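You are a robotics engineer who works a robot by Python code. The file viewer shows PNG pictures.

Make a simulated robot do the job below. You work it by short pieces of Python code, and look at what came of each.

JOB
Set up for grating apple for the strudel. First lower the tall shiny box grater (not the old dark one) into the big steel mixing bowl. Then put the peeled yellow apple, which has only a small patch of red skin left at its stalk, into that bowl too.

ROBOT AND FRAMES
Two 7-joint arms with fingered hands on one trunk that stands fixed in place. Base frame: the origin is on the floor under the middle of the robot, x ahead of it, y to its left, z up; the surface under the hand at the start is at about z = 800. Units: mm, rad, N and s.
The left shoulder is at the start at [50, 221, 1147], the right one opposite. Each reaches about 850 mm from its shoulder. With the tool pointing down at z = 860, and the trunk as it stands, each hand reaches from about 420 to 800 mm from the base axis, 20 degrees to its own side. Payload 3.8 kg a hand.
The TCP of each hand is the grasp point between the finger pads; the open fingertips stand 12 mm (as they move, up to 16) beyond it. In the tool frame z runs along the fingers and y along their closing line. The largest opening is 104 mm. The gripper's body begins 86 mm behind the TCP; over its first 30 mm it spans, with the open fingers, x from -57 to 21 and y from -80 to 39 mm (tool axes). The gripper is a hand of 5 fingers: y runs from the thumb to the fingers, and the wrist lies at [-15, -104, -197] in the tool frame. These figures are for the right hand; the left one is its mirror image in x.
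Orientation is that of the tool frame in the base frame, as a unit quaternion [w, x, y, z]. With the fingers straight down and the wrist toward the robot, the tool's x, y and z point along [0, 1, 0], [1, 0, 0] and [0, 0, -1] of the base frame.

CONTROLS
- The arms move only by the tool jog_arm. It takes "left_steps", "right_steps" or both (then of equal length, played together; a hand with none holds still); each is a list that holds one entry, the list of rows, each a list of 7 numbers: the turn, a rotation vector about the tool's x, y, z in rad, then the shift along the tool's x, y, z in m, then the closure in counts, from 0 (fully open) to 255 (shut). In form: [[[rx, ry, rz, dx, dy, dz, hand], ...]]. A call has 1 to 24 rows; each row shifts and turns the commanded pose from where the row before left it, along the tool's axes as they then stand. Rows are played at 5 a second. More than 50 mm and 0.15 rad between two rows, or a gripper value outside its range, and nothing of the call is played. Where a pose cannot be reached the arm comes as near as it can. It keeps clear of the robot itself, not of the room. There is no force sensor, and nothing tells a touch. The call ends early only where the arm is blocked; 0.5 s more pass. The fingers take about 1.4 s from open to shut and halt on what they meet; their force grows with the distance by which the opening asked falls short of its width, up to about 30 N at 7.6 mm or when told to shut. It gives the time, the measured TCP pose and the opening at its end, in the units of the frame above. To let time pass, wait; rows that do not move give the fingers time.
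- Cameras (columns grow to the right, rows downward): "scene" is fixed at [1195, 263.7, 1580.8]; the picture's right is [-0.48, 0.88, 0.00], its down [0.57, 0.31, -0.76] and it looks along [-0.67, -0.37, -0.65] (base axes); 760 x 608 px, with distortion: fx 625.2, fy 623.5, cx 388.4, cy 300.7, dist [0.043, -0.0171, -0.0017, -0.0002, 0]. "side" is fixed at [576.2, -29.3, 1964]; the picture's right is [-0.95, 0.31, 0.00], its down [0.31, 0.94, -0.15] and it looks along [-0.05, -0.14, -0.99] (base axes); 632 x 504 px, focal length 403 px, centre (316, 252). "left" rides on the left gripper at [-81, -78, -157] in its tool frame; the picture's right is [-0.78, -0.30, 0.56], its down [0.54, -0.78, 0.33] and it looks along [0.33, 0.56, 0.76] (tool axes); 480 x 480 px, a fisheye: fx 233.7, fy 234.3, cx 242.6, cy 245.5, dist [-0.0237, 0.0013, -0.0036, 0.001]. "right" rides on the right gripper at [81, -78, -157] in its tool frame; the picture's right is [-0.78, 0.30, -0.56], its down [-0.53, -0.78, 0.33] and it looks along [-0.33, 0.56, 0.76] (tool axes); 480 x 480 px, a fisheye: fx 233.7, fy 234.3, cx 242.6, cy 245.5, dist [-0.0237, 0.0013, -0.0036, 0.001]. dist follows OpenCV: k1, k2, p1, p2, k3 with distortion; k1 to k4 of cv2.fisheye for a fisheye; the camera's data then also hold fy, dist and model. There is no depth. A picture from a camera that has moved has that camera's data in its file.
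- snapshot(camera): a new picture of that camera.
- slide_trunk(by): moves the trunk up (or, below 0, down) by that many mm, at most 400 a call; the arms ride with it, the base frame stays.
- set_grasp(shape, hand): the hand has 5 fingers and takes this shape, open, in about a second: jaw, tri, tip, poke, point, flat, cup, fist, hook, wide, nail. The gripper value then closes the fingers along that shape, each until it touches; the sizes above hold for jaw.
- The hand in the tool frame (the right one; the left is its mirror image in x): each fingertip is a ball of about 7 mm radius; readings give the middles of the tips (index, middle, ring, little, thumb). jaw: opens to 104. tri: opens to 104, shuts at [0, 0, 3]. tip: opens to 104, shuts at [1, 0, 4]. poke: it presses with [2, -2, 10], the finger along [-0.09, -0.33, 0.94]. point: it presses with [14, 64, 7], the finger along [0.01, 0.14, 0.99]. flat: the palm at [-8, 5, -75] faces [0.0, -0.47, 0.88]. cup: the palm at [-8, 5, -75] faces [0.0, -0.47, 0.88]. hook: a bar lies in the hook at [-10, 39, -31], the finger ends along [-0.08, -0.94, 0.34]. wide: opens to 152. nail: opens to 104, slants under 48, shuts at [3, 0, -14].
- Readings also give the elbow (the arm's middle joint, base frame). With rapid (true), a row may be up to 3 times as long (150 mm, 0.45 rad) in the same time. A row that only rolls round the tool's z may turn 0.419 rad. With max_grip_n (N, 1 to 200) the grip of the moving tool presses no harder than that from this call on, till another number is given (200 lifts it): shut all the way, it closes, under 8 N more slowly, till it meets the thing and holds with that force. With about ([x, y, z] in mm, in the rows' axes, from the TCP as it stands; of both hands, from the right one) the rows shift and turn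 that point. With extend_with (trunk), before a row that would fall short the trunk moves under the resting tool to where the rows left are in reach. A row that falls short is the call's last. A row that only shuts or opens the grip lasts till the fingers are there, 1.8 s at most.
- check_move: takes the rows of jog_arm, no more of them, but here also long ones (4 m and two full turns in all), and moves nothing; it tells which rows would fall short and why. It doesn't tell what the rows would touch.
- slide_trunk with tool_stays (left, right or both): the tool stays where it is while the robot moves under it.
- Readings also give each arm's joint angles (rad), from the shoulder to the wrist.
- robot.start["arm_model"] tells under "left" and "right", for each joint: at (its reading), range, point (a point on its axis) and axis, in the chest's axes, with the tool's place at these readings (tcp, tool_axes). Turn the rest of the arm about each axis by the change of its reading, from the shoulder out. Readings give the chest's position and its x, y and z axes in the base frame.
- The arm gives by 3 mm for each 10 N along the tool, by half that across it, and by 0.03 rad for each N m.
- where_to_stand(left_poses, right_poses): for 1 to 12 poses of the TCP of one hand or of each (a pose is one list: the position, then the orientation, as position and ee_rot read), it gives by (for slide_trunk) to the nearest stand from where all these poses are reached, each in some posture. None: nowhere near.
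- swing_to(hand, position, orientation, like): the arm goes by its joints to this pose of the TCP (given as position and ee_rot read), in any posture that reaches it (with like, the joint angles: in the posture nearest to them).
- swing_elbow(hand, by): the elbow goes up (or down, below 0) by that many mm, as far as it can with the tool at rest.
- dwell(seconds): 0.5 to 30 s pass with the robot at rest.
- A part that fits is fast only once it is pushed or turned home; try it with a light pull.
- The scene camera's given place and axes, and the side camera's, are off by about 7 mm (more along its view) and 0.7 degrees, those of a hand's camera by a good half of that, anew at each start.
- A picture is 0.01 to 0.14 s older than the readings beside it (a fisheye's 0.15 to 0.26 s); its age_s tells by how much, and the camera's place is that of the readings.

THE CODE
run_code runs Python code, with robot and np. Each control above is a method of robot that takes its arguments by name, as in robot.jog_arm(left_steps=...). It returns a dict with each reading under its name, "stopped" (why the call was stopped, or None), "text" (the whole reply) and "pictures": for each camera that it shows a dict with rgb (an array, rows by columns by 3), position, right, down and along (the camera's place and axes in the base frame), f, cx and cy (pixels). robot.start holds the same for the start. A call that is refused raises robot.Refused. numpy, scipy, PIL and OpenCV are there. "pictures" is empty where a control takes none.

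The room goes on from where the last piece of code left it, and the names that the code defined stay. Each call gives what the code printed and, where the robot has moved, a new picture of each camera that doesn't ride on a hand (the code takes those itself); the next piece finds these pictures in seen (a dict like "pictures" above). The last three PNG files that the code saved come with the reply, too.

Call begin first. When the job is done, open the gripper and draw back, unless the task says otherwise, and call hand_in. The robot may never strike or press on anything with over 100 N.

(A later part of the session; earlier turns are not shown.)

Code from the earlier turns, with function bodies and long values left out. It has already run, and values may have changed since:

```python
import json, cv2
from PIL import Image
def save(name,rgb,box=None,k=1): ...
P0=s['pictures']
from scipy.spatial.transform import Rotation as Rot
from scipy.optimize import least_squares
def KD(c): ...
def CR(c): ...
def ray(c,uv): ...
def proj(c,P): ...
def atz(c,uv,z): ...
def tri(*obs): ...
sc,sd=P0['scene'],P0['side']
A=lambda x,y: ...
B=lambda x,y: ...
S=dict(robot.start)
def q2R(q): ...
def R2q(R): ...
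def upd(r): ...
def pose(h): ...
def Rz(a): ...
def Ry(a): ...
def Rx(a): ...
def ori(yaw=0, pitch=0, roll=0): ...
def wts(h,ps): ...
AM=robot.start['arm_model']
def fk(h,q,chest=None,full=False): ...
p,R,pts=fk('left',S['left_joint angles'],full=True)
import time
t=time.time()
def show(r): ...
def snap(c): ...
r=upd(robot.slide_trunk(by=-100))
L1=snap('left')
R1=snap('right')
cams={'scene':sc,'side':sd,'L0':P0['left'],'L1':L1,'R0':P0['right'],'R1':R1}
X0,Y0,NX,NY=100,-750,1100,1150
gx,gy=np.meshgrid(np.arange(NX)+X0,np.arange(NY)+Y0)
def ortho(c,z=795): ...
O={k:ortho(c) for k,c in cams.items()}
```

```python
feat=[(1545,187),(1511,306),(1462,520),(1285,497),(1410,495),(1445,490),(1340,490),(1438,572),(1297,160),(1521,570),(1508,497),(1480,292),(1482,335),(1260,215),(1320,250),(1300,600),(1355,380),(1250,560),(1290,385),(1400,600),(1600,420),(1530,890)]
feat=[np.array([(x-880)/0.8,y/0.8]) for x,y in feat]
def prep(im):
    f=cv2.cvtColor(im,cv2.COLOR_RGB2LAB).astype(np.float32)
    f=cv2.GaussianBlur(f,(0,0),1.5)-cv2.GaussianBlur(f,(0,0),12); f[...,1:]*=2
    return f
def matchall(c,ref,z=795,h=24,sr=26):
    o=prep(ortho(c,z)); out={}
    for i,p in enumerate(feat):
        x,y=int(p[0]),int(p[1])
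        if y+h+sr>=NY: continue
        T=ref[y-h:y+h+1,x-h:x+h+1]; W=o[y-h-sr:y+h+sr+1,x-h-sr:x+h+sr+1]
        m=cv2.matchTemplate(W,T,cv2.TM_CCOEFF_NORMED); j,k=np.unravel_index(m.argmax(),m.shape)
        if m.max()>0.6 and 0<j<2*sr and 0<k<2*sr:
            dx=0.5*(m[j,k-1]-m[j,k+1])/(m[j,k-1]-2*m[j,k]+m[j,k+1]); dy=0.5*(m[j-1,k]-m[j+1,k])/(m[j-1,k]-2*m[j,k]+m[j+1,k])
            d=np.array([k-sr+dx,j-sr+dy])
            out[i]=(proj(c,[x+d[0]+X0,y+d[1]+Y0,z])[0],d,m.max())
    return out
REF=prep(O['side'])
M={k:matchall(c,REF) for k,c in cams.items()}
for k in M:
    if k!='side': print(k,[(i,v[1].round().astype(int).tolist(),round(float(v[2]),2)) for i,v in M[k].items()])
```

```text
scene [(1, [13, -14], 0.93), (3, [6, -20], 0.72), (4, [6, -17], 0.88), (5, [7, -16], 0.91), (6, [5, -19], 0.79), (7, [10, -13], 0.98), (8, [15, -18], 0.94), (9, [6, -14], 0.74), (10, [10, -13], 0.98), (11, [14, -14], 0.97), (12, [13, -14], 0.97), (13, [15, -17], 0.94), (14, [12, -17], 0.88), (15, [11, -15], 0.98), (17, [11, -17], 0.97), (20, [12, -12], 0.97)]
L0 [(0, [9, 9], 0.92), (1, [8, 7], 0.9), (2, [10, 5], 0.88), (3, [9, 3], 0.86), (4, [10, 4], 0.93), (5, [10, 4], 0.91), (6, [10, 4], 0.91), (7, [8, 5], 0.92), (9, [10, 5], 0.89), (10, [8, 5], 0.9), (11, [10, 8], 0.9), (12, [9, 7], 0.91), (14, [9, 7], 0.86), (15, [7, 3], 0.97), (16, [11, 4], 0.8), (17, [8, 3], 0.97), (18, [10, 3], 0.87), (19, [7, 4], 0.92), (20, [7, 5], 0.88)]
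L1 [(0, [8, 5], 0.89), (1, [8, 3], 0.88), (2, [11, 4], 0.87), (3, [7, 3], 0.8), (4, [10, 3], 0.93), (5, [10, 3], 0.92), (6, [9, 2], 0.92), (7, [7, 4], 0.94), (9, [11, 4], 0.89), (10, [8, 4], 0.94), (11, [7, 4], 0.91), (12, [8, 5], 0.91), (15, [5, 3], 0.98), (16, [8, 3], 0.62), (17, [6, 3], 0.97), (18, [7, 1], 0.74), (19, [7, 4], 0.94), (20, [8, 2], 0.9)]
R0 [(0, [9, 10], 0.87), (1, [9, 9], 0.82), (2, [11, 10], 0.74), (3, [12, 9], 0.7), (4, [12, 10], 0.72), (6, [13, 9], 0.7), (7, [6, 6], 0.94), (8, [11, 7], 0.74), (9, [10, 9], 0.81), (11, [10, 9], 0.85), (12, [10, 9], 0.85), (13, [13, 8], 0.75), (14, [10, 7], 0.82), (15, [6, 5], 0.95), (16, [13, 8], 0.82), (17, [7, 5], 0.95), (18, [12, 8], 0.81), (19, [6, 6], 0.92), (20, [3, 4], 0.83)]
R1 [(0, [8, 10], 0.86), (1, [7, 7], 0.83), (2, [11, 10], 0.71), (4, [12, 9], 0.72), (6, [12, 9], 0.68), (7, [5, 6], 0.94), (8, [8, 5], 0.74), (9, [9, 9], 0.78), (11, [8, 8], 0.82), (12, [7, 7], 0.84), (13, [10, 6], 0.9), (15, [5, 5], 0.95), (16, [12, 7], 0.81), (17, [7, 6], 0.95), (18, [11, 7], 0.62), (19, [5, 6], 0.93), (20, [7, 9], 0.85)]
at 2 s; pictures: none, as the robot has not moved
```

```python
def chest_at(by):  # by relative to the start height (estimate)
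    t=-by/100; a=0.1416+t*(0.2834-0.1416)
    return np.array([11.8+38.2*t,0,1152.4-107.8*t]),Ry(np.degrees(a))
def ik(h,p,R,chest=None,q0=None,n=8,seed=0,mg=0.05):
    rg=np.array(AM[h]['range']); lo,hi=rg[:,0]+mg,rg[:,1]-mg; rng=np.random.default_rng(seed); out=[]
    for i in range(n):
        x0=np.clip(np.array(q0 if q0 is not None else S[h+'_joint angles']),lo+1e-3,hi-1e-3) if i==0 else rng.uniform(lo,hi)
        def f(q):
            pp,RR=fk(h,q,chest); return np.r_[pp-p,200*Rot.from_matrix(R.T@RR).as_rotvec()]
        s=least_squares(f,x0,bounds=(lo,hi),max_nfev=40); out.append((np.linalg.norm(s.fun),s.x))
        if out[-1][0]<0.5: break
    return min(out,key=lambda a:a[0])
def side(psi,tilt):  # left hand like round a bottle: tool z heads psi, tilted down
    return ori(psi+90,0,-(90-tilt))
print(side(0,20).round(2))
for by in (-100,-150):
  for tilt in (0,15,30):
    for z in (950,1000):
        e,q=ik('left',np.array([857,112,z]),side(-4,tilt),chest_at(by),n=4)
        print(by,tilt,z,round(e,1),q.round(2),fk('left',q,chest_at(by),True)[2][3].round())
```

```text
[[-0.34  0.    0.94]
 [ 0.    1.   -0.  ]
 [-0.94  0.   -0.34]]
-100 0 950 0.0 [ 1.49 -0.05 -0.99  0.64  2.47  1.15 -0.03] [365. 181. 945.]
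-100 0 1000 0.0 [ 1.36 -0.34 -0.05  0.72 -1.48 -0.9   2.81] [344. 121. 930.]
-100 15 950 0.0 [ 1.42 -0.19 -0.46  0.69 -0.87 -1.12  2.61] [358. 153. 939.]
-100 15 1000 0.0 [ 1.54 -0.12 -0.65  0.71  2.52  1.21 -0.56] [369. 169. 968.]
-100 30 950 0.0 [ 1.63 -0.22 -0.5   0.46 -0.58 -1.21  2.4 ] [369. 143. 997.]
-100 30 1000 0.0 [ 1.82 -0.16 -0.97  0.4  -0.07 -1.26  2.44] [ 373.  152. 1040.]
-150 0 950 0.0 [ 1.57  0.05 -0.99  0.91  2.57  1.27 -0.19] [387. 211. 891.]
-150 0 1000 0.0 [ 1.73  0.09 -1.14  0.92  2.78  1.33 -0.2 ] [397. 222. 933.]
-150 15 950 7.0 [ 2.36 -0.07 -2.52  0.95  1.03 -1.12 -2.95] [ 380.  185. 1077.]
-150 15 1000 0.0 [ 1.55 -0.31 -0.17  0.87 -1.01 -1.17  2.3 ] [375. 128. 902.]
-150 30 950 0.0 [ 1.63 -0.35 -0.05  0.7   2.17  1.26 -1.  ] [377. 120. 927.]
-150 30 1000 0.0 [ 1.85 -0.15 -0.65  0.6   2.81  1.4  -0.87] [393. 160. 978.]
at 2 s; pictures: none, as the robot has not moved
```

```python
for tilt in (10,20,30):
    print(tilt,wts('left',[((857,112,950),side(-4,tilt))]),wts('left',[((800,112,1080),side(-4,tilt))]))
for by in (-100,):
  for tilt in (15,30):
   for psi in (-45,-60,-75,-90,-105,-120,-135):
    for z in (960,1090):
        e,q=ik('left',np.array([430,-213,z]),side(psi,tilt),chest_at(by),q0=[1.5,-0.1,-1,1,-0.3,-1.1,2.4],n=4)
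        pts=fk('left',q,chest_at(by),True)[2]
        print(by,tilt,psi,z,round(e,1),q.round(2),pts[3].round(),pts[5].round(),wts('left',[((430,-213,z),side(psi,tilt))]))
```

```text
10 by: -100.0 by: -100.0
20 by: -100.0 by: 0.0
30 by: -100.0 by: 0.0
-100 15 -45 960 0.0 [ 0.56 -0.35 -1.23  1.96  2.14  1.52 -1.  ] [170.  95. 782.] [ 219. -149.  997.] by: 100.0
-100 15 -45 1090 0.0 [ 2.19 -0.15 -1.44  1.93 -2.56  1.94 -0.03] [ 356.  150. 1130.] [ 219. -149. 1127.] by: 0.0
-100 15 -60 960 0.0 [ 1.17 -0.01 -1.36  2.12 -0.33 -1.63  2.49] [318. 190. 854.] [242. -97. 996.] by: 0.0
-100 15 -60 1090 0.0 [ 1.47 -0.16 -1.12  2.08 -0.04 -1.82  2.39] [356. 148. 938.] [ 242.  -97. 1126.] by: 0.0
-100 15 -75 960 0.0 [ 1.09  0.14 -1.23  2.2  -0.14 -1.3   2.33] [307. 236. 839.] [279. -52. 996.] by: 0.0
-100 15 -75 1090 11.1 [ 1.48  0.09 -1.06  2.17  0.25 -1.43  2.34] [367. 221. 940.] [ 291.  -43. 1121.] by: 0.0
-100 15 -90 960 0.0 [ 1.3   0.34 -1.27  2.18  0.18 -0.95  2.34] [334. 293. 891.] [326. -18. 996.] by: 0.0
-100 15 -90 1090 0.0 [ 1.15 -0.08 -0.8   2.14 -2.79  1.35 -1.31] [322. 178. 862.] [ 326.  -18. 1127.] by: 0.0
-100 15 -105 960 0.0 [ 1.83  0.48 -1.66  2.08  0.25 -0.45  2.72] [ 361.  329. 1024.] [380.   2. 996.] by: 0.0
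-100 15 -105 1090 0.0 [ 1.5   0.28 -0.98  2.04  0.88 -0.9   1.9 ] [363. 279. 950.] [ 380.    2. 1126.] by: 0.0
-100 15 -120 960 0.0 [ 1.71  0.47 -1.53  1.9   1.49 -0.22  1.36] [359. 328. 995.] [437.   8. 997.] by: 0.0
-100 15 -120 1090 0.0 [ 1.15 -0.1  -0.58  1.86  1.08 -1.22  1.21] [325. 176. 867.] [ 437.    8. 1127.] by: 0.0
-100 15 -135 960 0.0 [ 1.29  0.25 -1.02  1.65  1.82 -0.8   0.65] [340. 270. 891.] [494.  -2. 997.] by: 0.0
-100 15 -135 1090 0.0 [ 1.28 -0.07 -0.59  1.62  1.47 -1.22  0.92] [346. 183. 898.] [ 494.   -2. 1127.] by: 0.0
-100 30 -45 960 0.4 [ 1.   -0.35 -1.23  1.91 -0.56 -1.96  2.15] [269.  94. 840.] [ 230. -160. 1045.] by: 0.0
-100 30 -45 1090 0.3 [ 2.27 -0.16 -1.37  1.8  -2.28  1.92 -0.21] [ 345.  147. 1154.] [ 230. -161. 1176.] by: 0.0
-100 30 -60 960 0.3 [ 1.06 -0.18 -1.19  2.07 -0.27 -1.79  2.11] [295. 143. 840.] [ 251. -111. 1046.] by: 0.0
-100 30 -60 1090 1.1 [ 1.84 -0.1  -1.14  1.96  0.48 -1.89  2.49] [ 376.  164. 1042.] [ 251. -110. 1175.] by: 0.0
-100 30 -75 960 0.0 [ 0.82 -0.17 -1.    2.15 -0.17 -1.54  1.73] [247. 147. 798.] [ 283.  -68. 1046.] by: 0.0
-100 30 -75 1090 1.7 [ 1.58 -0.08 -0.97  2.03  0.42 -1.73  2.13] [371. 173. 972.] [ 284.  -69. 1177.] by: 0.0
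-100 30 -90 960 0.0 [ 1.27  0.19 -1.11  2.15  0.39 -1.26  1.98] [338. 251. 883.] [ 326.  -35. 1046.] by: 0.0
-100 30 -90 1090 0.0 [ 2.31  0.35 -1.51  2.04  1.01 -0.92  2.47] [ 342.  294. 1162.] [ 326.  -35. 1176.] by: 0.0
-100 30 -105 960 0.0 [ 1.45  0.35 -1.19  2.06  0.77 -0.92  1.8 ] [353. 294. 931.] [ 375.  -14. 1046.] by: 0.0
-100 30 -105 1090 0.0 [ 1.14 -0.35 -0.54  1.95  0.54 -1.63  1.26] [308. 107. 877.] [ 375.  -14. 1176.] by: 0.0
-100 30 -120 960 6.3 [ 1.59  0.4  -1.29  1.93  1.21 -0.66  1.43] [361. 309. 968.] [ 421.   -6. 1043.] by: 0.0
-100 30 -120 1090 0.0 [ 1.64  0.22 -0.94  1.8   1.36 -1.03  1.34] [376. 260. 990.] [ 429.   -6. 1176.] by: 0.0
-100 30 -135 960 0.0 [ 1.4   0.23 -1.03  1.68  1.61 -0.93  0.77] [355. 263. 919.] [ 482.  -13. 1046.] by: 0.0
-100 30 -135 1090 0.0 [ 1.7   0.18 -0.98  1.58  1.77 -1.02  0.9 ] [ 379.  250. 1006.] [ 482.  -13. 1176.] by: 0.0
at 2 s; pictures: scene, side
```

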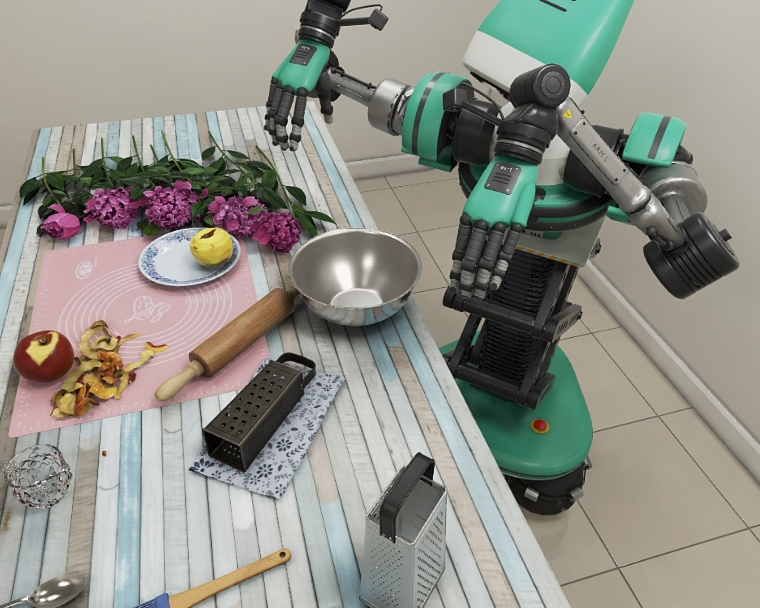

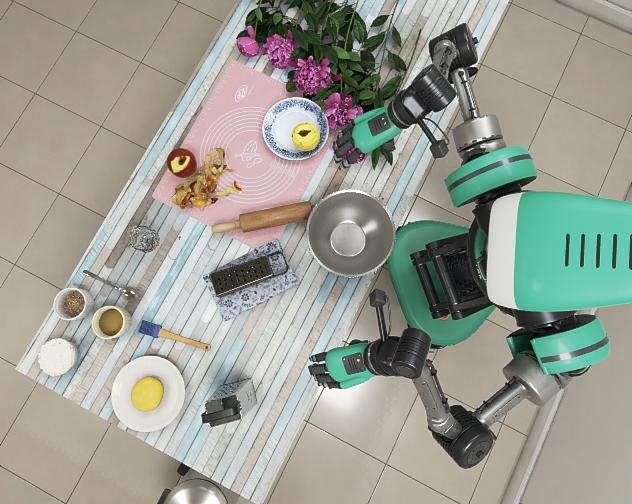

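```python
GR={'left':0,'right':0}
def rows_to(h,wps,step=30,astep=0.1,grip=None,start=None):
    p,R=start if start is not None else pose(h); rows=[]; g=GR[h] if grip is None else grip
    for p1,Rn in wps:
        p1=np.array(p1,float); Rn=R if Rn is None else Rn
        rv=Rot.from_matrix(R.T@Rn).as_rotvec(); n=max(1,int(np.ceil(max(np.linalg.norm(p1-p)/step,np.linalg.norm(rv)/astep))))
        dp=(p1-p)/n
        for i in range(n):
            rows.append([*map(float,rv/n),*map(float,R.T@dp/1000),g]); R=R@Rot.from_rotvec(rv/n).as_matrix()
        p=p1
    return rows
def chk(h,wps,**k):
    rows=rows_to(h,wps,**k); 
    r=robot.check_move(**{h+'_steps':[rows[:24]]}); print(len(rows),r['text']); return r
def rep(h,tp=None,tR=None):
    p,R=pose(h); s=f"{h} {p} gap {S[h+'_finger_gap']} q {S[h+'_joint angles']} elbow {S[h+'_elbow']} chest {S['chest position']} t {S['time_s']} stopped {S['stopped']}"
    if tp is not None: s+=f" err {(p-np.array(tp)).round(1)}"
    if tR is not None: s+=f" rot err {np.degrees(Rot.from_matrix(R@tR.T).as_rotvec()).round(1)}"
    print(s)
def go(h,wps,extra={},**k):
    rows=rows_to(h,wps,**k)
    for i in range(0,len(rows),24):
        r=upd(robot.jog_arm(**{h+'_steps':[rows[i:i+24]]},**extra))
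        if r['stopped']: print(r['text']); break
    rep(h,wps[-1][0],wps[-1][1]); return r
chk('left',[((660,110,1100),ori(0,25)),((720,120,1080),side(-4,20))],astep=0.14)
chk('left',[((720,120,1080),side(-4,20))])
```

```text
16 every row is in reach
left fingertips at the last pose, as now bent (base frame): [[730.0, 177.0, 1082.0], [725.0, 179.0, 1066.0], [715.0, 180.0, 1051.0], [692.0, 179.0, 1044.0], [718.0, 61.0, 1077.0]]
19 every row is in reach
left fingertips at the last pose, as now bent (base frame): [[729.0, 178.0, 1082.0], [725.0, 179.0, 1066.0], [715.0, 181.0, 1051.0], [692.0, 179.0, 1044.0], [718.0, 61.0, 1077.0]]
at 2 s; pictures: scene, side
```

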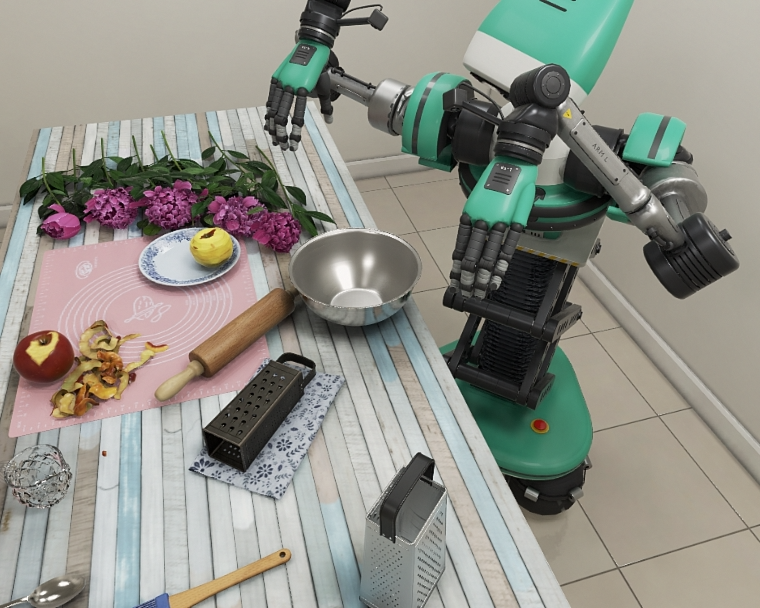

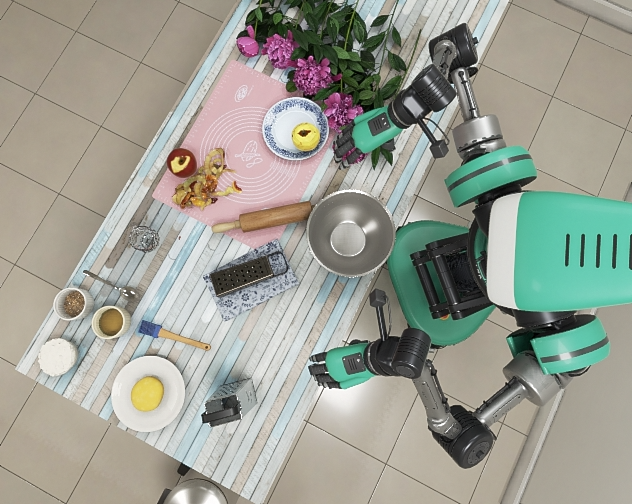

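```python
def still(c):
    upd(robot.dwell(seconds=0.5)); return snap(c)
go('left',[((680,100,1095),ori(20,20))])
L2=still('left')
go('left',[((720,120,1080),side(-4,20))])
L3=still('left')
save('a.png',L2['rgb'],None,2);save('b.png',L3['rgb'],None,2)
```

```text
left [ 682.    99.6 1093.4] gap 103.4 q [2.065, 0.389, -1.223, 1.428, 0.714, -1.717, 1.131] elbow [364.5, 305.8, 1101.9] chest [53.0, -0.2, 1041.6] t 3.3 stopped None err [ 2.  -0.4 -1.6] rot err [ 0.2  0.1 -0.1]
left [ 718.2  121.9 1079.7] gap 103.4 q [1.751, 0.358, -1.14, 1.564, 0.082, -1.855, 2.592] elbow [374.0, 299.1, 1011.8] chest [53.3, -0.5, 1041.5] t 7.4 stopped None err [-1.8  1.9 -0.3] rot err [-0.2  0.3  0.1]
at 8 s; pictures: scene, side, a.png, b.png
```

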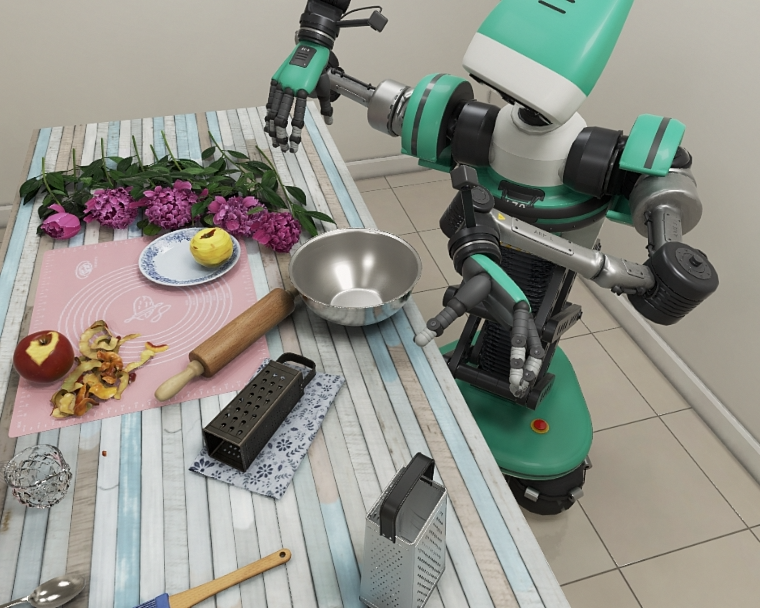

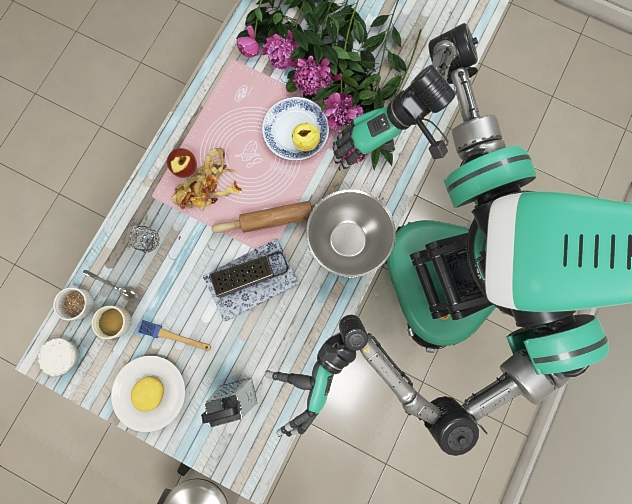

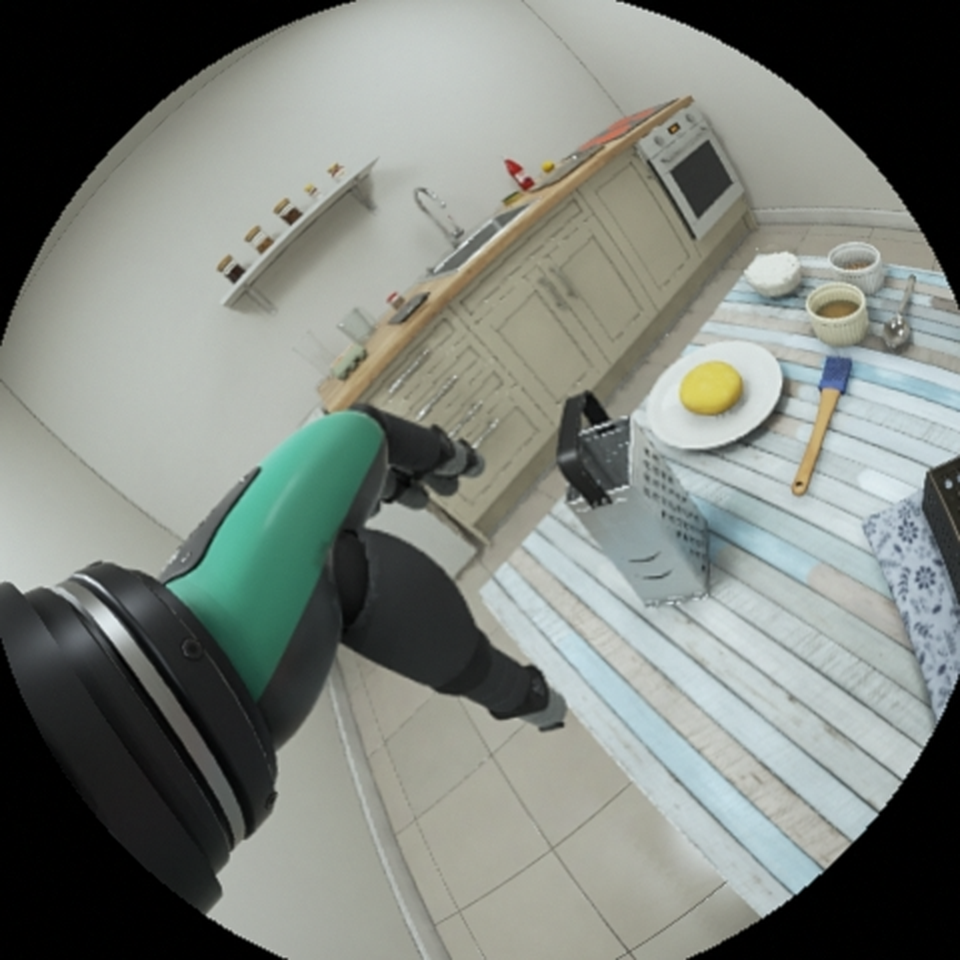

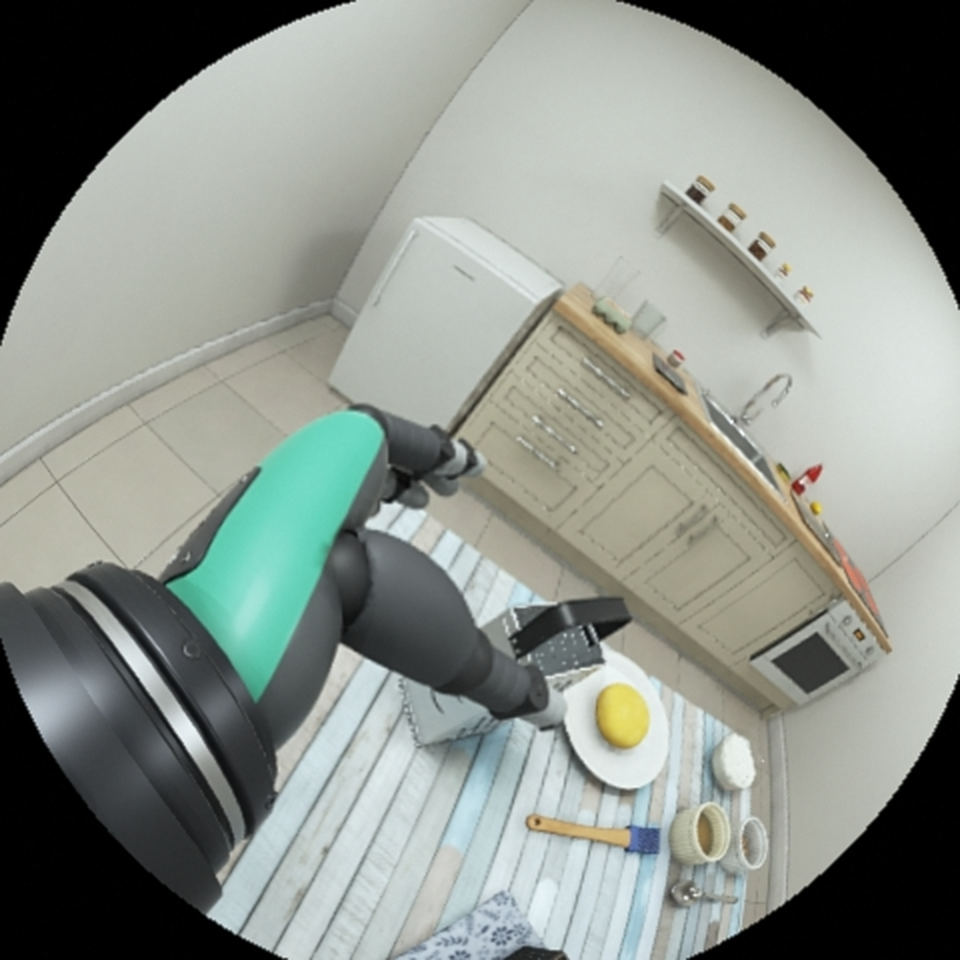

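```python
go('right',[((450,-400,1080),ori(-10,0))])
R2=still('right')
go('right',[((470,-560,1060),ori(30,0))])
R3=still('right')
save('a.png',R2['rgb'],None,2);save('b.png',R3['rgb'],None,2)
```

```text
right [ 450.6 -400.7 1081.8] gap 103.8 q [0.759, 1.763, 0.202, 1.962, 1.667, -1.562, 0.564] elbow [88.7, -508.8, 1099.1] chest [53.1, -0.3, 1041.6] t 9.3 stopped None err [ 0.6 -0.7  1.8] rot err [ 0.4 -0.4  0.2]
right [ 471.3 -560.7 1059.7] gap 103.8 q [0.312, 1.854, 0.3, 1.166, 2.19, -1.529, -0.77] elbow [115.7, -498.9, 1125.1] chest [51.1, -0.5, 1043.1] t 11.7 stopped None err [ 1.3 -0.7 -0.3] rot err [ 0.   0.3 -0. ]
at 12 s; pictures: scene, side, a.png, b.png
```

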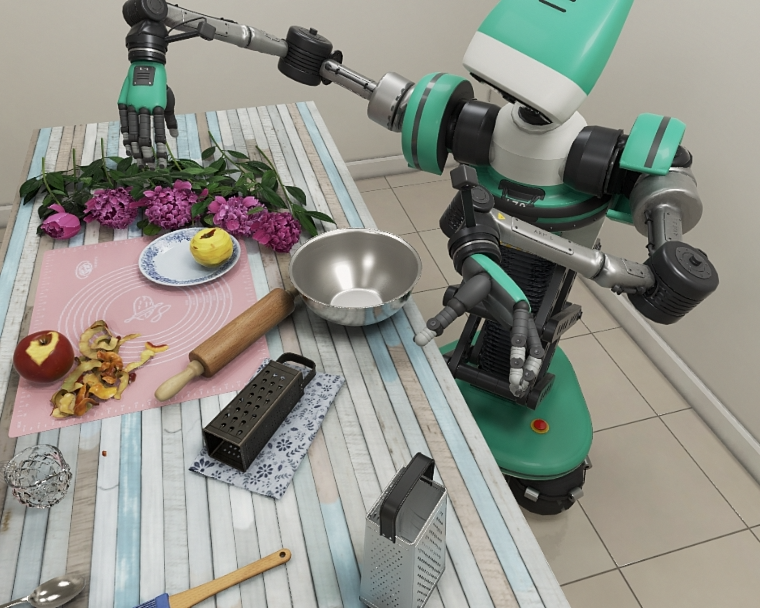

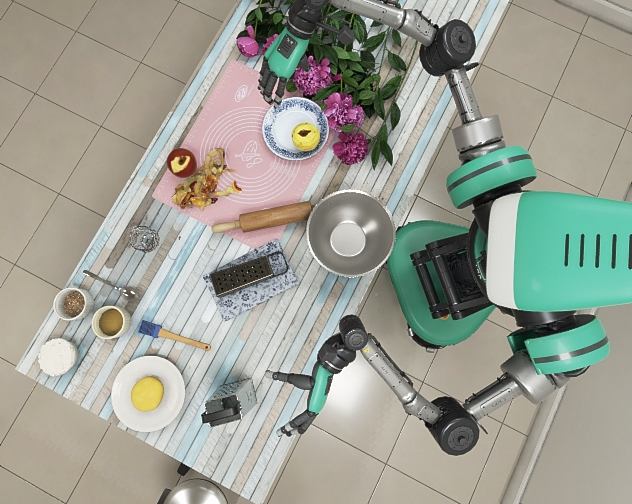

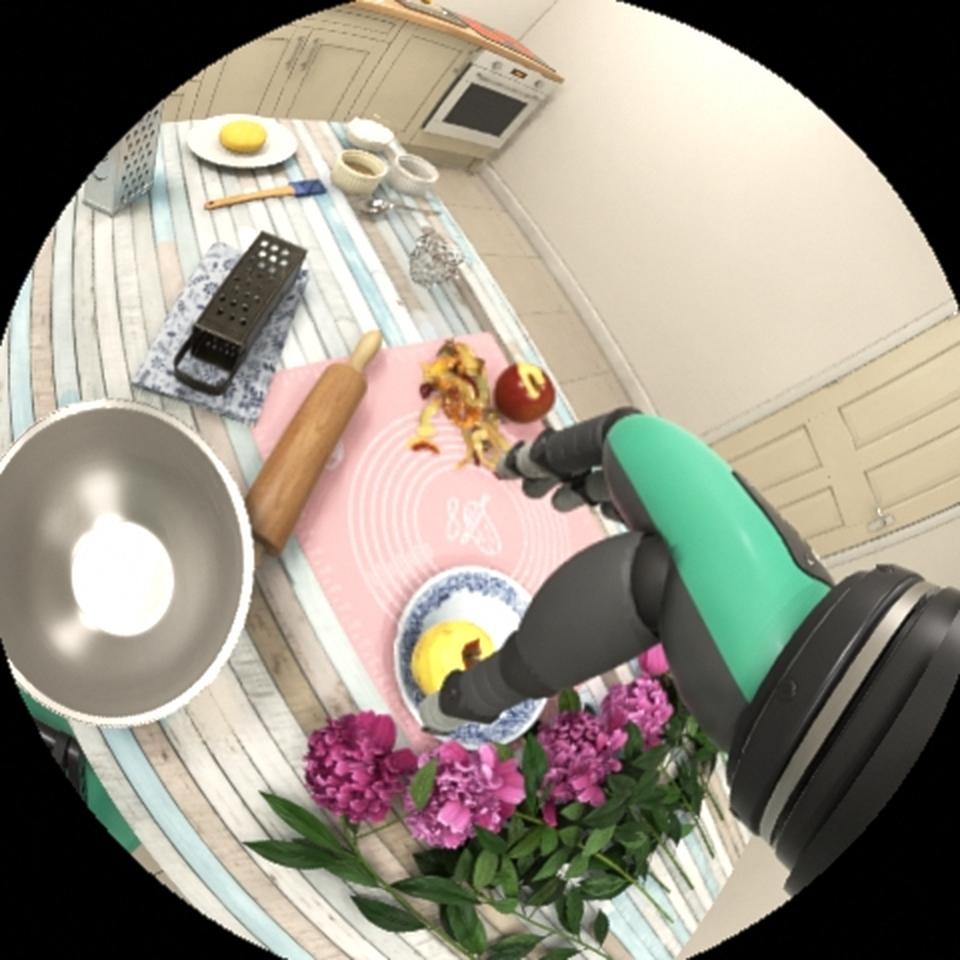

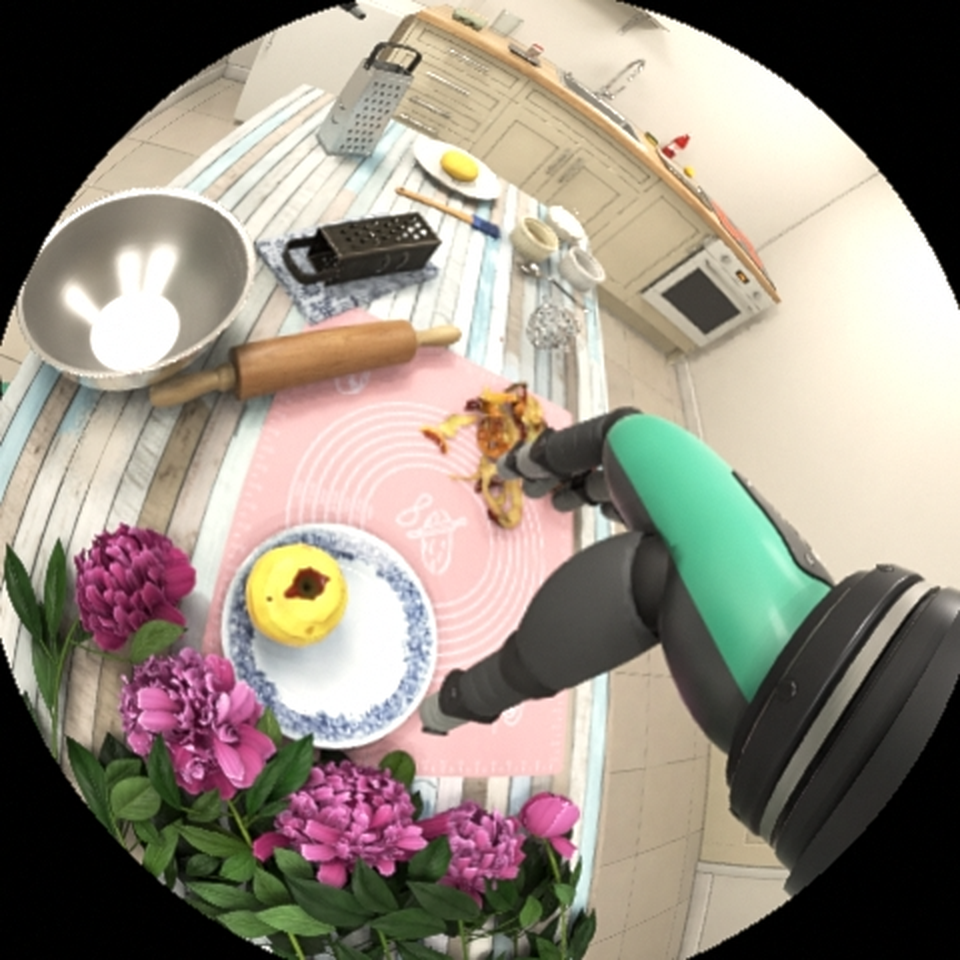

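```python
cams.update({'L2':L2,'L3':L3,'R2':R2,'R3':R3})
for k in ('L2','L3','R2','R3'): M[k]=matchall(cams[k],REF)
grp=lambda k:{'sc':0,'si':1}.get(k[:2],2 if k[0]=='L' else 3)
def corr(c,x):
    c=dict(c); C=CR(c).T; Cn=C@Rot.from_rotvec(x[3:6]).as_matrix()
    c['position']=np.array(c['position'])+C@x[:3]; c['right'],c['down'],c['along']=Cn.T; return c
weak={15,17,19,20}   # line-like patches
ids=[i for i in range(len(feat)) if sum(i in M[k] for k in M)>=4]
zoff={i:0 for i in ids}
for i in (0,8,13,14): zoff[i]=1
for i in (2,3,4,5,6,18): zoff[i]=3
zoff[9]=6
hk=[k for k in cams if k[0] in 'LR']
def unpack(x): return x[:24].reshape(4,6),x[24],x[25:25+3*len(ids)].reshape(-1,3),x[25+3*len(ids):].reshape(-1,6)
def res(x):
    cx,zt,Pt,pe=unpack(x); r=[]
    for k,c in cams.items():
        cc=corr(c,cx[grp(k)]+(pe[hk.index(k)] if k in hk else 0))
        ii=[j for j,i in enumerate(ids) if i in M[k]]
        if not ii: continue
        uv=np.array([M[k][ids[j]][0] for j in ii]); w=np.array([0.4 if ids[j] in weak else 1 for j in ii])
        r+=list(((proj(cc,Pt[ii])-uv)*w[:,None]/0.4).ravel())
    for g in range(4):
        s=1 if g<2 else 0.55
        r+=list(cx[g,:3]/(np.array([5,5,8])*s))+list(cx[g,3:]/(np.radians(0.55)*s))
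    r+=list((pe/np.array([.5,.5,.5,.0015,.0015,.0015])).ravel())
    r+=[(Pt[j,2]-zt-zoff[i])/(1.0 if zoff[i]<2 else 2.5) for j,i in enumerate(ids)]
    r.append((zt-800)/15)
    return np.array(r)
x0=np.r_[np.zeros(24),797,np.array([[feat[i][0]+X0,feat[i][1]+Y0,797] for i in ids]).ravel(),np.zeros(6*len(hk))]
sol=least_squares(res,x0,loss='soft_l1',x_scale='jac',max_nfev=60)
CX,ZT,Pt,pe=unpack(sol.x)
print(ZT,np.median(abs(sol.fun)),np.c_[CX[:,:3],np.degrees(CX[:,3:])].round(2))
cov=np.linalg.inv(sol.jac.T@sol.jac); print('sd zt',np.sqrt(cov[24,24]),np.sqrt(np.diag(cov))[25:31])
C={k:corr(c,CX[grp(k)]+(pe[hk.index(k)] if k in hk else 0)) for k,c in cams.items()}
def fix(c,n): return corr(c,CX[{'scene':0,'side':1,'left':2,'right':3}[n]])
sc,sd=C['scene'],C['side']
for a,b in [((333,488),(280,425)),((565,622),(322,612)),((733,345),(577,550)),((520,235),(535,360)),((297,888),(400,288)),((724,745),(700,425)),((445,440),(262,548)),((628,185),(510,490))]:
    print(tri((sc,A(*a)),(sd,B(*b))))
print('apple',tri((sc,(211,247)),(sd,(306,136.5)),(C['R3'],(148.5,298))))
```

```text
801.2739084691682 0.22636169106171503 [[ 7.49  1.18 -1.8   0.08  0.76  0.02]
 [-1.91  0.88  4.75 -0.28 -0.14 -0.27]
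 [-3.11 -0.05  0.3  -0.1   0.28 -0.09]
 [-0.93  0.88 -0.58  0.18  0.09  0.14]]
sd zt 2.65830028843257 [2.47971964 2.16304173 2.83043112 2.05498893 1.63827221 2.72024776]
(array([890.5,  89.5, 980.1]), [0.8, 0.8])
(array([893.1, 144.2, 978.1]), [0.1, 0.1])
(array([818.4, 149.2, 979.1]), [1.0, 1.0])
(array([815.2,  95.1, 978.4]), [0.8, 0.8])
(array([896.5,  80.3, 799. ]), [1.2, 1.2])
(array([811.4, 157. , 794.2]), [0.8, 0.8])
(array([ 891.1,  115.2, 1019.7]), [0.1, 0.1])
(array([ 820.7,  121.5, 1021.8]), [0.1, 0.1])
apple (array([ 452.7, -523. ,  843. ]), [0.2, 2.1, 2.0])
at 12 s; pictures: none, as the robot has not moved
```

```python
def circ(c,r,n=120):
    t=np.linspace(0,2*np.pi,n); return np.c_[c[0]+r*np.cos(t),c[1]+r*np.sin(t),np.full(n,c[2])]
def fitcirc(obs,x0):
    def f(x): return np.concatenate([[np.hypot(*(atz(c,uv,x[2])[:2]-x[:2]))-x[3] for uv in pts] for c,pts in obs])
    s=least_squares(f,x0); return s.x.round(1),np.abs(s.fun).max().round(1)
h2=lambda L:[(x/2-.25,y/2-.25) for x,y in L]
Cc=lambda L:[(120+x/3.5-.36,190+y/3.5-.36) for x,y in L]; Cs=lambda L:[(250+x/5-.4,80+y/5-.4) for x,y in L]
rim=fitcirc([(sc,Cc([(590,265),(815,131),(1057,262),(830,414),(660,172),(1000,180),(650,365),(1000,365)])),
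 (sd,Cs([(283,765),(510,546),(731,765),(505,988),(350,608),(665,922)])),
 (C['R1'],h2([(110,500),(245,361),(384,505),(250,639)])),
 (C['R3'],h2([(20,300),(150,187),(257,262)]))],[430,-205,895,120])
bot=fitcirc([(sc,Cc([(737,400),(830,343),(920,395),(770,358)])),(sd,Cs([(402,795),(490,704),(579,795),(490,884)])),
 (C['R1'],h2([(190,522),(240,471),(290,522),(240,571)])),(C['R2'],h2([(72,577),(174,580),(128,636)])),(C['R3'],h2([(90,335),(180,325),(128,370)]))],[430,-205,805,50])
print(rim,bot)
def overlay(c,lines,box,k):
    im=Image.fromarray(np.asarray(c['rgb']).astype(np.uint8)).crop(box); im=np.array(im.resize((int(im.width*k),int(im.height*k)),Image.LANCZOS))
    for L in lines:
        uv=(proj(c,L)+0.5-np.array(box[:2]))*k
        cv2.polylines(im,[np.round(uv).astype(np.int32)],False,(255,0,0),1,cv2.LINE_AA)
    return im
def grater(p,R):
    def rect(a,b,z): return np.array([[a,b,z],[-a,b,z],[-a,-b,z],[a,-b,z],[a,b,z]])
    bo,to=rect(45,35,0),rect(38,27.5,179); L=[bo,to]+[np.array([bo[i],to[i]]) for i in range(4)]
    L+=[np.array([[-39,s,175],[-39,s,212],[-30,s,221],[30,s,221],[39,s,212],[39,s,175]]) for s in(-9,9)]
    return [l@R.T+p for l in L]
GP=np.array([854.3,119.5,800]);GL=grater(GP,Rz(-4))
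def around(c,P,w):
    u,v=proj(c,P)[0]; return (int(u-w),int(v-w),int(u+w),int(v+w))
save('a.png',np.vstack([np.hstack([overlay(C[k],GL,around(C[k],GP+[0,0,110],w),480/(2*w)) for k,w in row]) for row in [(('scene',96),('side',40),('L2',60)),(('L3',80),('R1',48),('R3',40))]]))
BL=[circ(rim[0][:3],rim[0][3]),circ(bot[0][:3],bot[0][3])]
save('b.png',np.vstack([np.hstack([overlay(C[k],BL,around(C[k],(430,-205,860),w),480/(2*w)) for k,w in row]) for row in [(('scene',80),('side',60),('L0',80)),(('R1',80),('R2',96),('R3',80))]]))
```

```text
(array([ 426.7, -202.5,  900.1,  119.6]), np.float64(4.4)) (array([ 426.9, -203.8,  802.6,   51.8]), np.float64(3.6))
Traceback (most recent call last):
  File "code14", line 32, in <module>
    save('b.png',np.vstack([np.hstack([overlay(C[k],BL,around(C[k],(430,-205,860),w),480/(2*w)) for k,w in row]) for row in [(('scene',80),('side',60),('L0',80)),(('R1',80),('R2',96),('R3',80))]]))
                 ~~~~~~~~~^^^^^^^^^^^^^^^^^^^^^^^^^^^^^^^^^^^^^^^^^^^^^^^^^^^^^^^^^^^^^^^^^^^^^^^^^^^^^^^^^^^^^^^^^^^^^^^^^^^^^^^^^^^^^^^^^^^^^^^^^^^^^^^^^^^^^^^^^^^^^^^^^^^^^^^^^^^^^^^^^^^^^^^^^^
ValueError: all the input array dimensions except for the concatenation axis must match exactly, but along dimension 1, the array at index 0 has size 1440 and the array at index 1 has size 1434
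at 12 s; pictures: a.png
```

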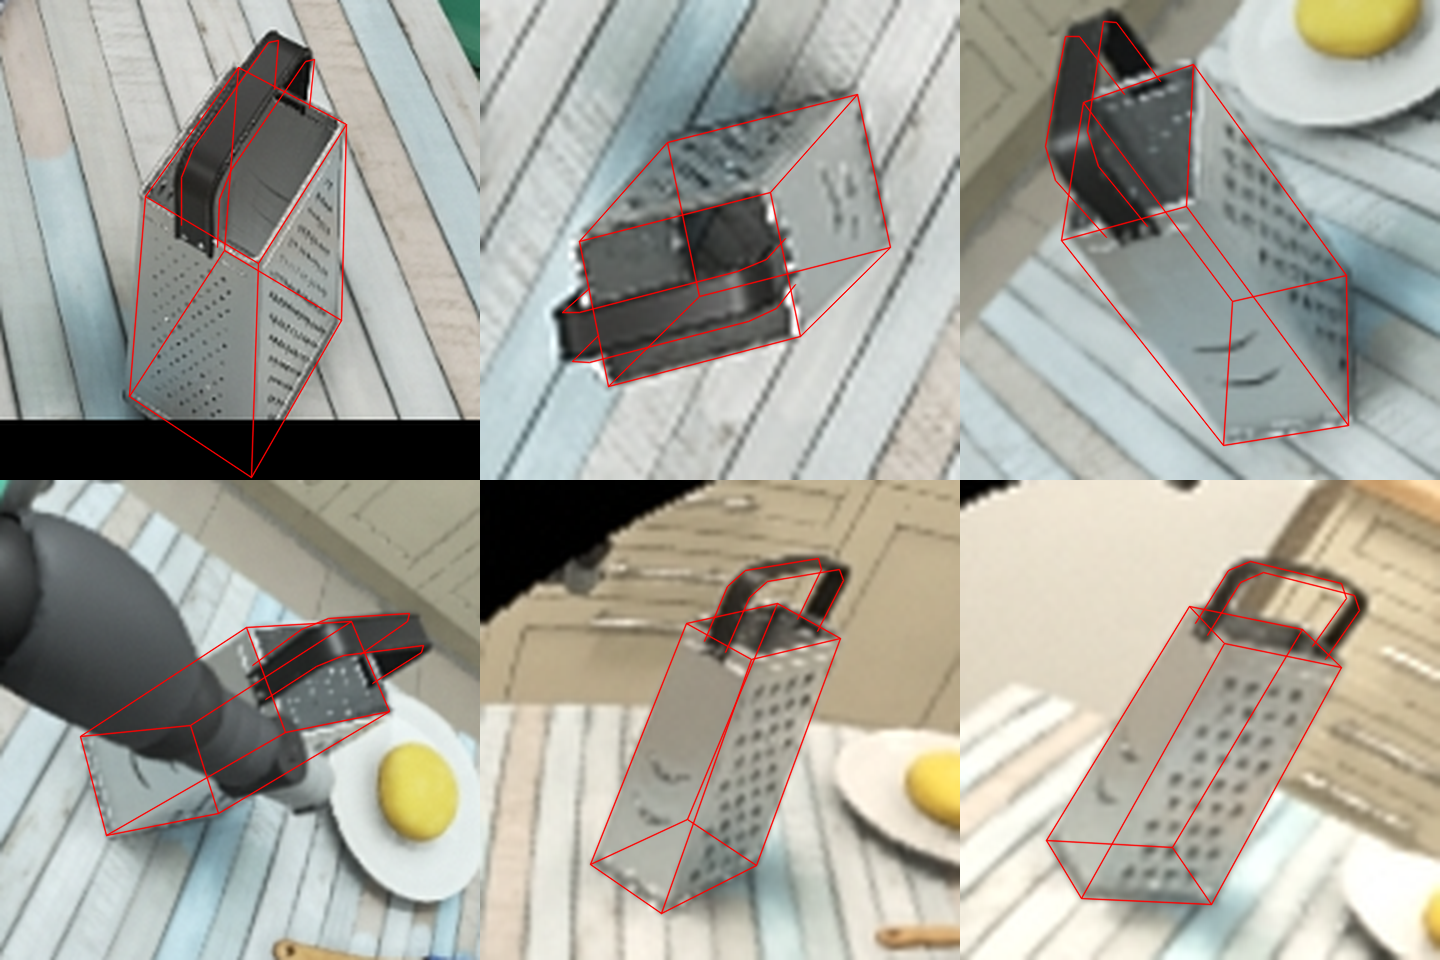

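```python
def around(c,P,w):
    u,v=np.round(proj(c,P)[0]).astype(int); return (u-w,v-w,u+w,v+w)
BC=np.array([426.8,-203.0])
BL=[circ(rim[0][:3],rim[0][3]),circ(bot[0][:3],bot[0][3])]+[circ([*BC,803+h],np.sqrt(117.3**2-(104.5-h)**2)) for h in (10,25,45,70)]
save('a.png',np.vstack([np.hstack([overlay(C[k],BL,around(C[k],(430,-205,860),w),640/(2*w)) for k,w in row]) for row in [(('scene',80),('side',64)),(('R1',80),('R3',80))]]))
r=upd(robot.set_grasp(shape='tri',hand='right')); print(S['right_fingertips'],S['right_finger_gap'])
R4=still('right'); s4=snap('scene')
save('b.png',s4['rgb'],(80,20,240,180),5)
def sph(c,P,r):
    d=np.array(P)-c['position']; d/=np.linalg.norm(d); a=np.cross(d,[0,1,0.]);a/=np.linalg.norm(a);b=np.cross(d,a);t=np.linspace(0,2*np.pi,60)[:,None]
    return np.array(P)+r*(np.cos(t)*a+np.sin(t)*b)
AP=np.array([452.7,-523,843])
save('c.png',np.hstack([overlay(C[k],[sph(C[k],AP,41)],around(C[k],AP,w),480/(2*w)) for k,w in (('scene',40),('side',24),('R3',40))]))
```

```text
[[8.8, 57.4, 4.2], [-8.6, 58.6, 4.0], [-25.3, -7.3, -49.8], [-37.3, -8.5, -56.2], [0.4, -59.6, 2.1]] 102.2
at 14 s; pictures: scene, side, a.png, b.png, c.png
```

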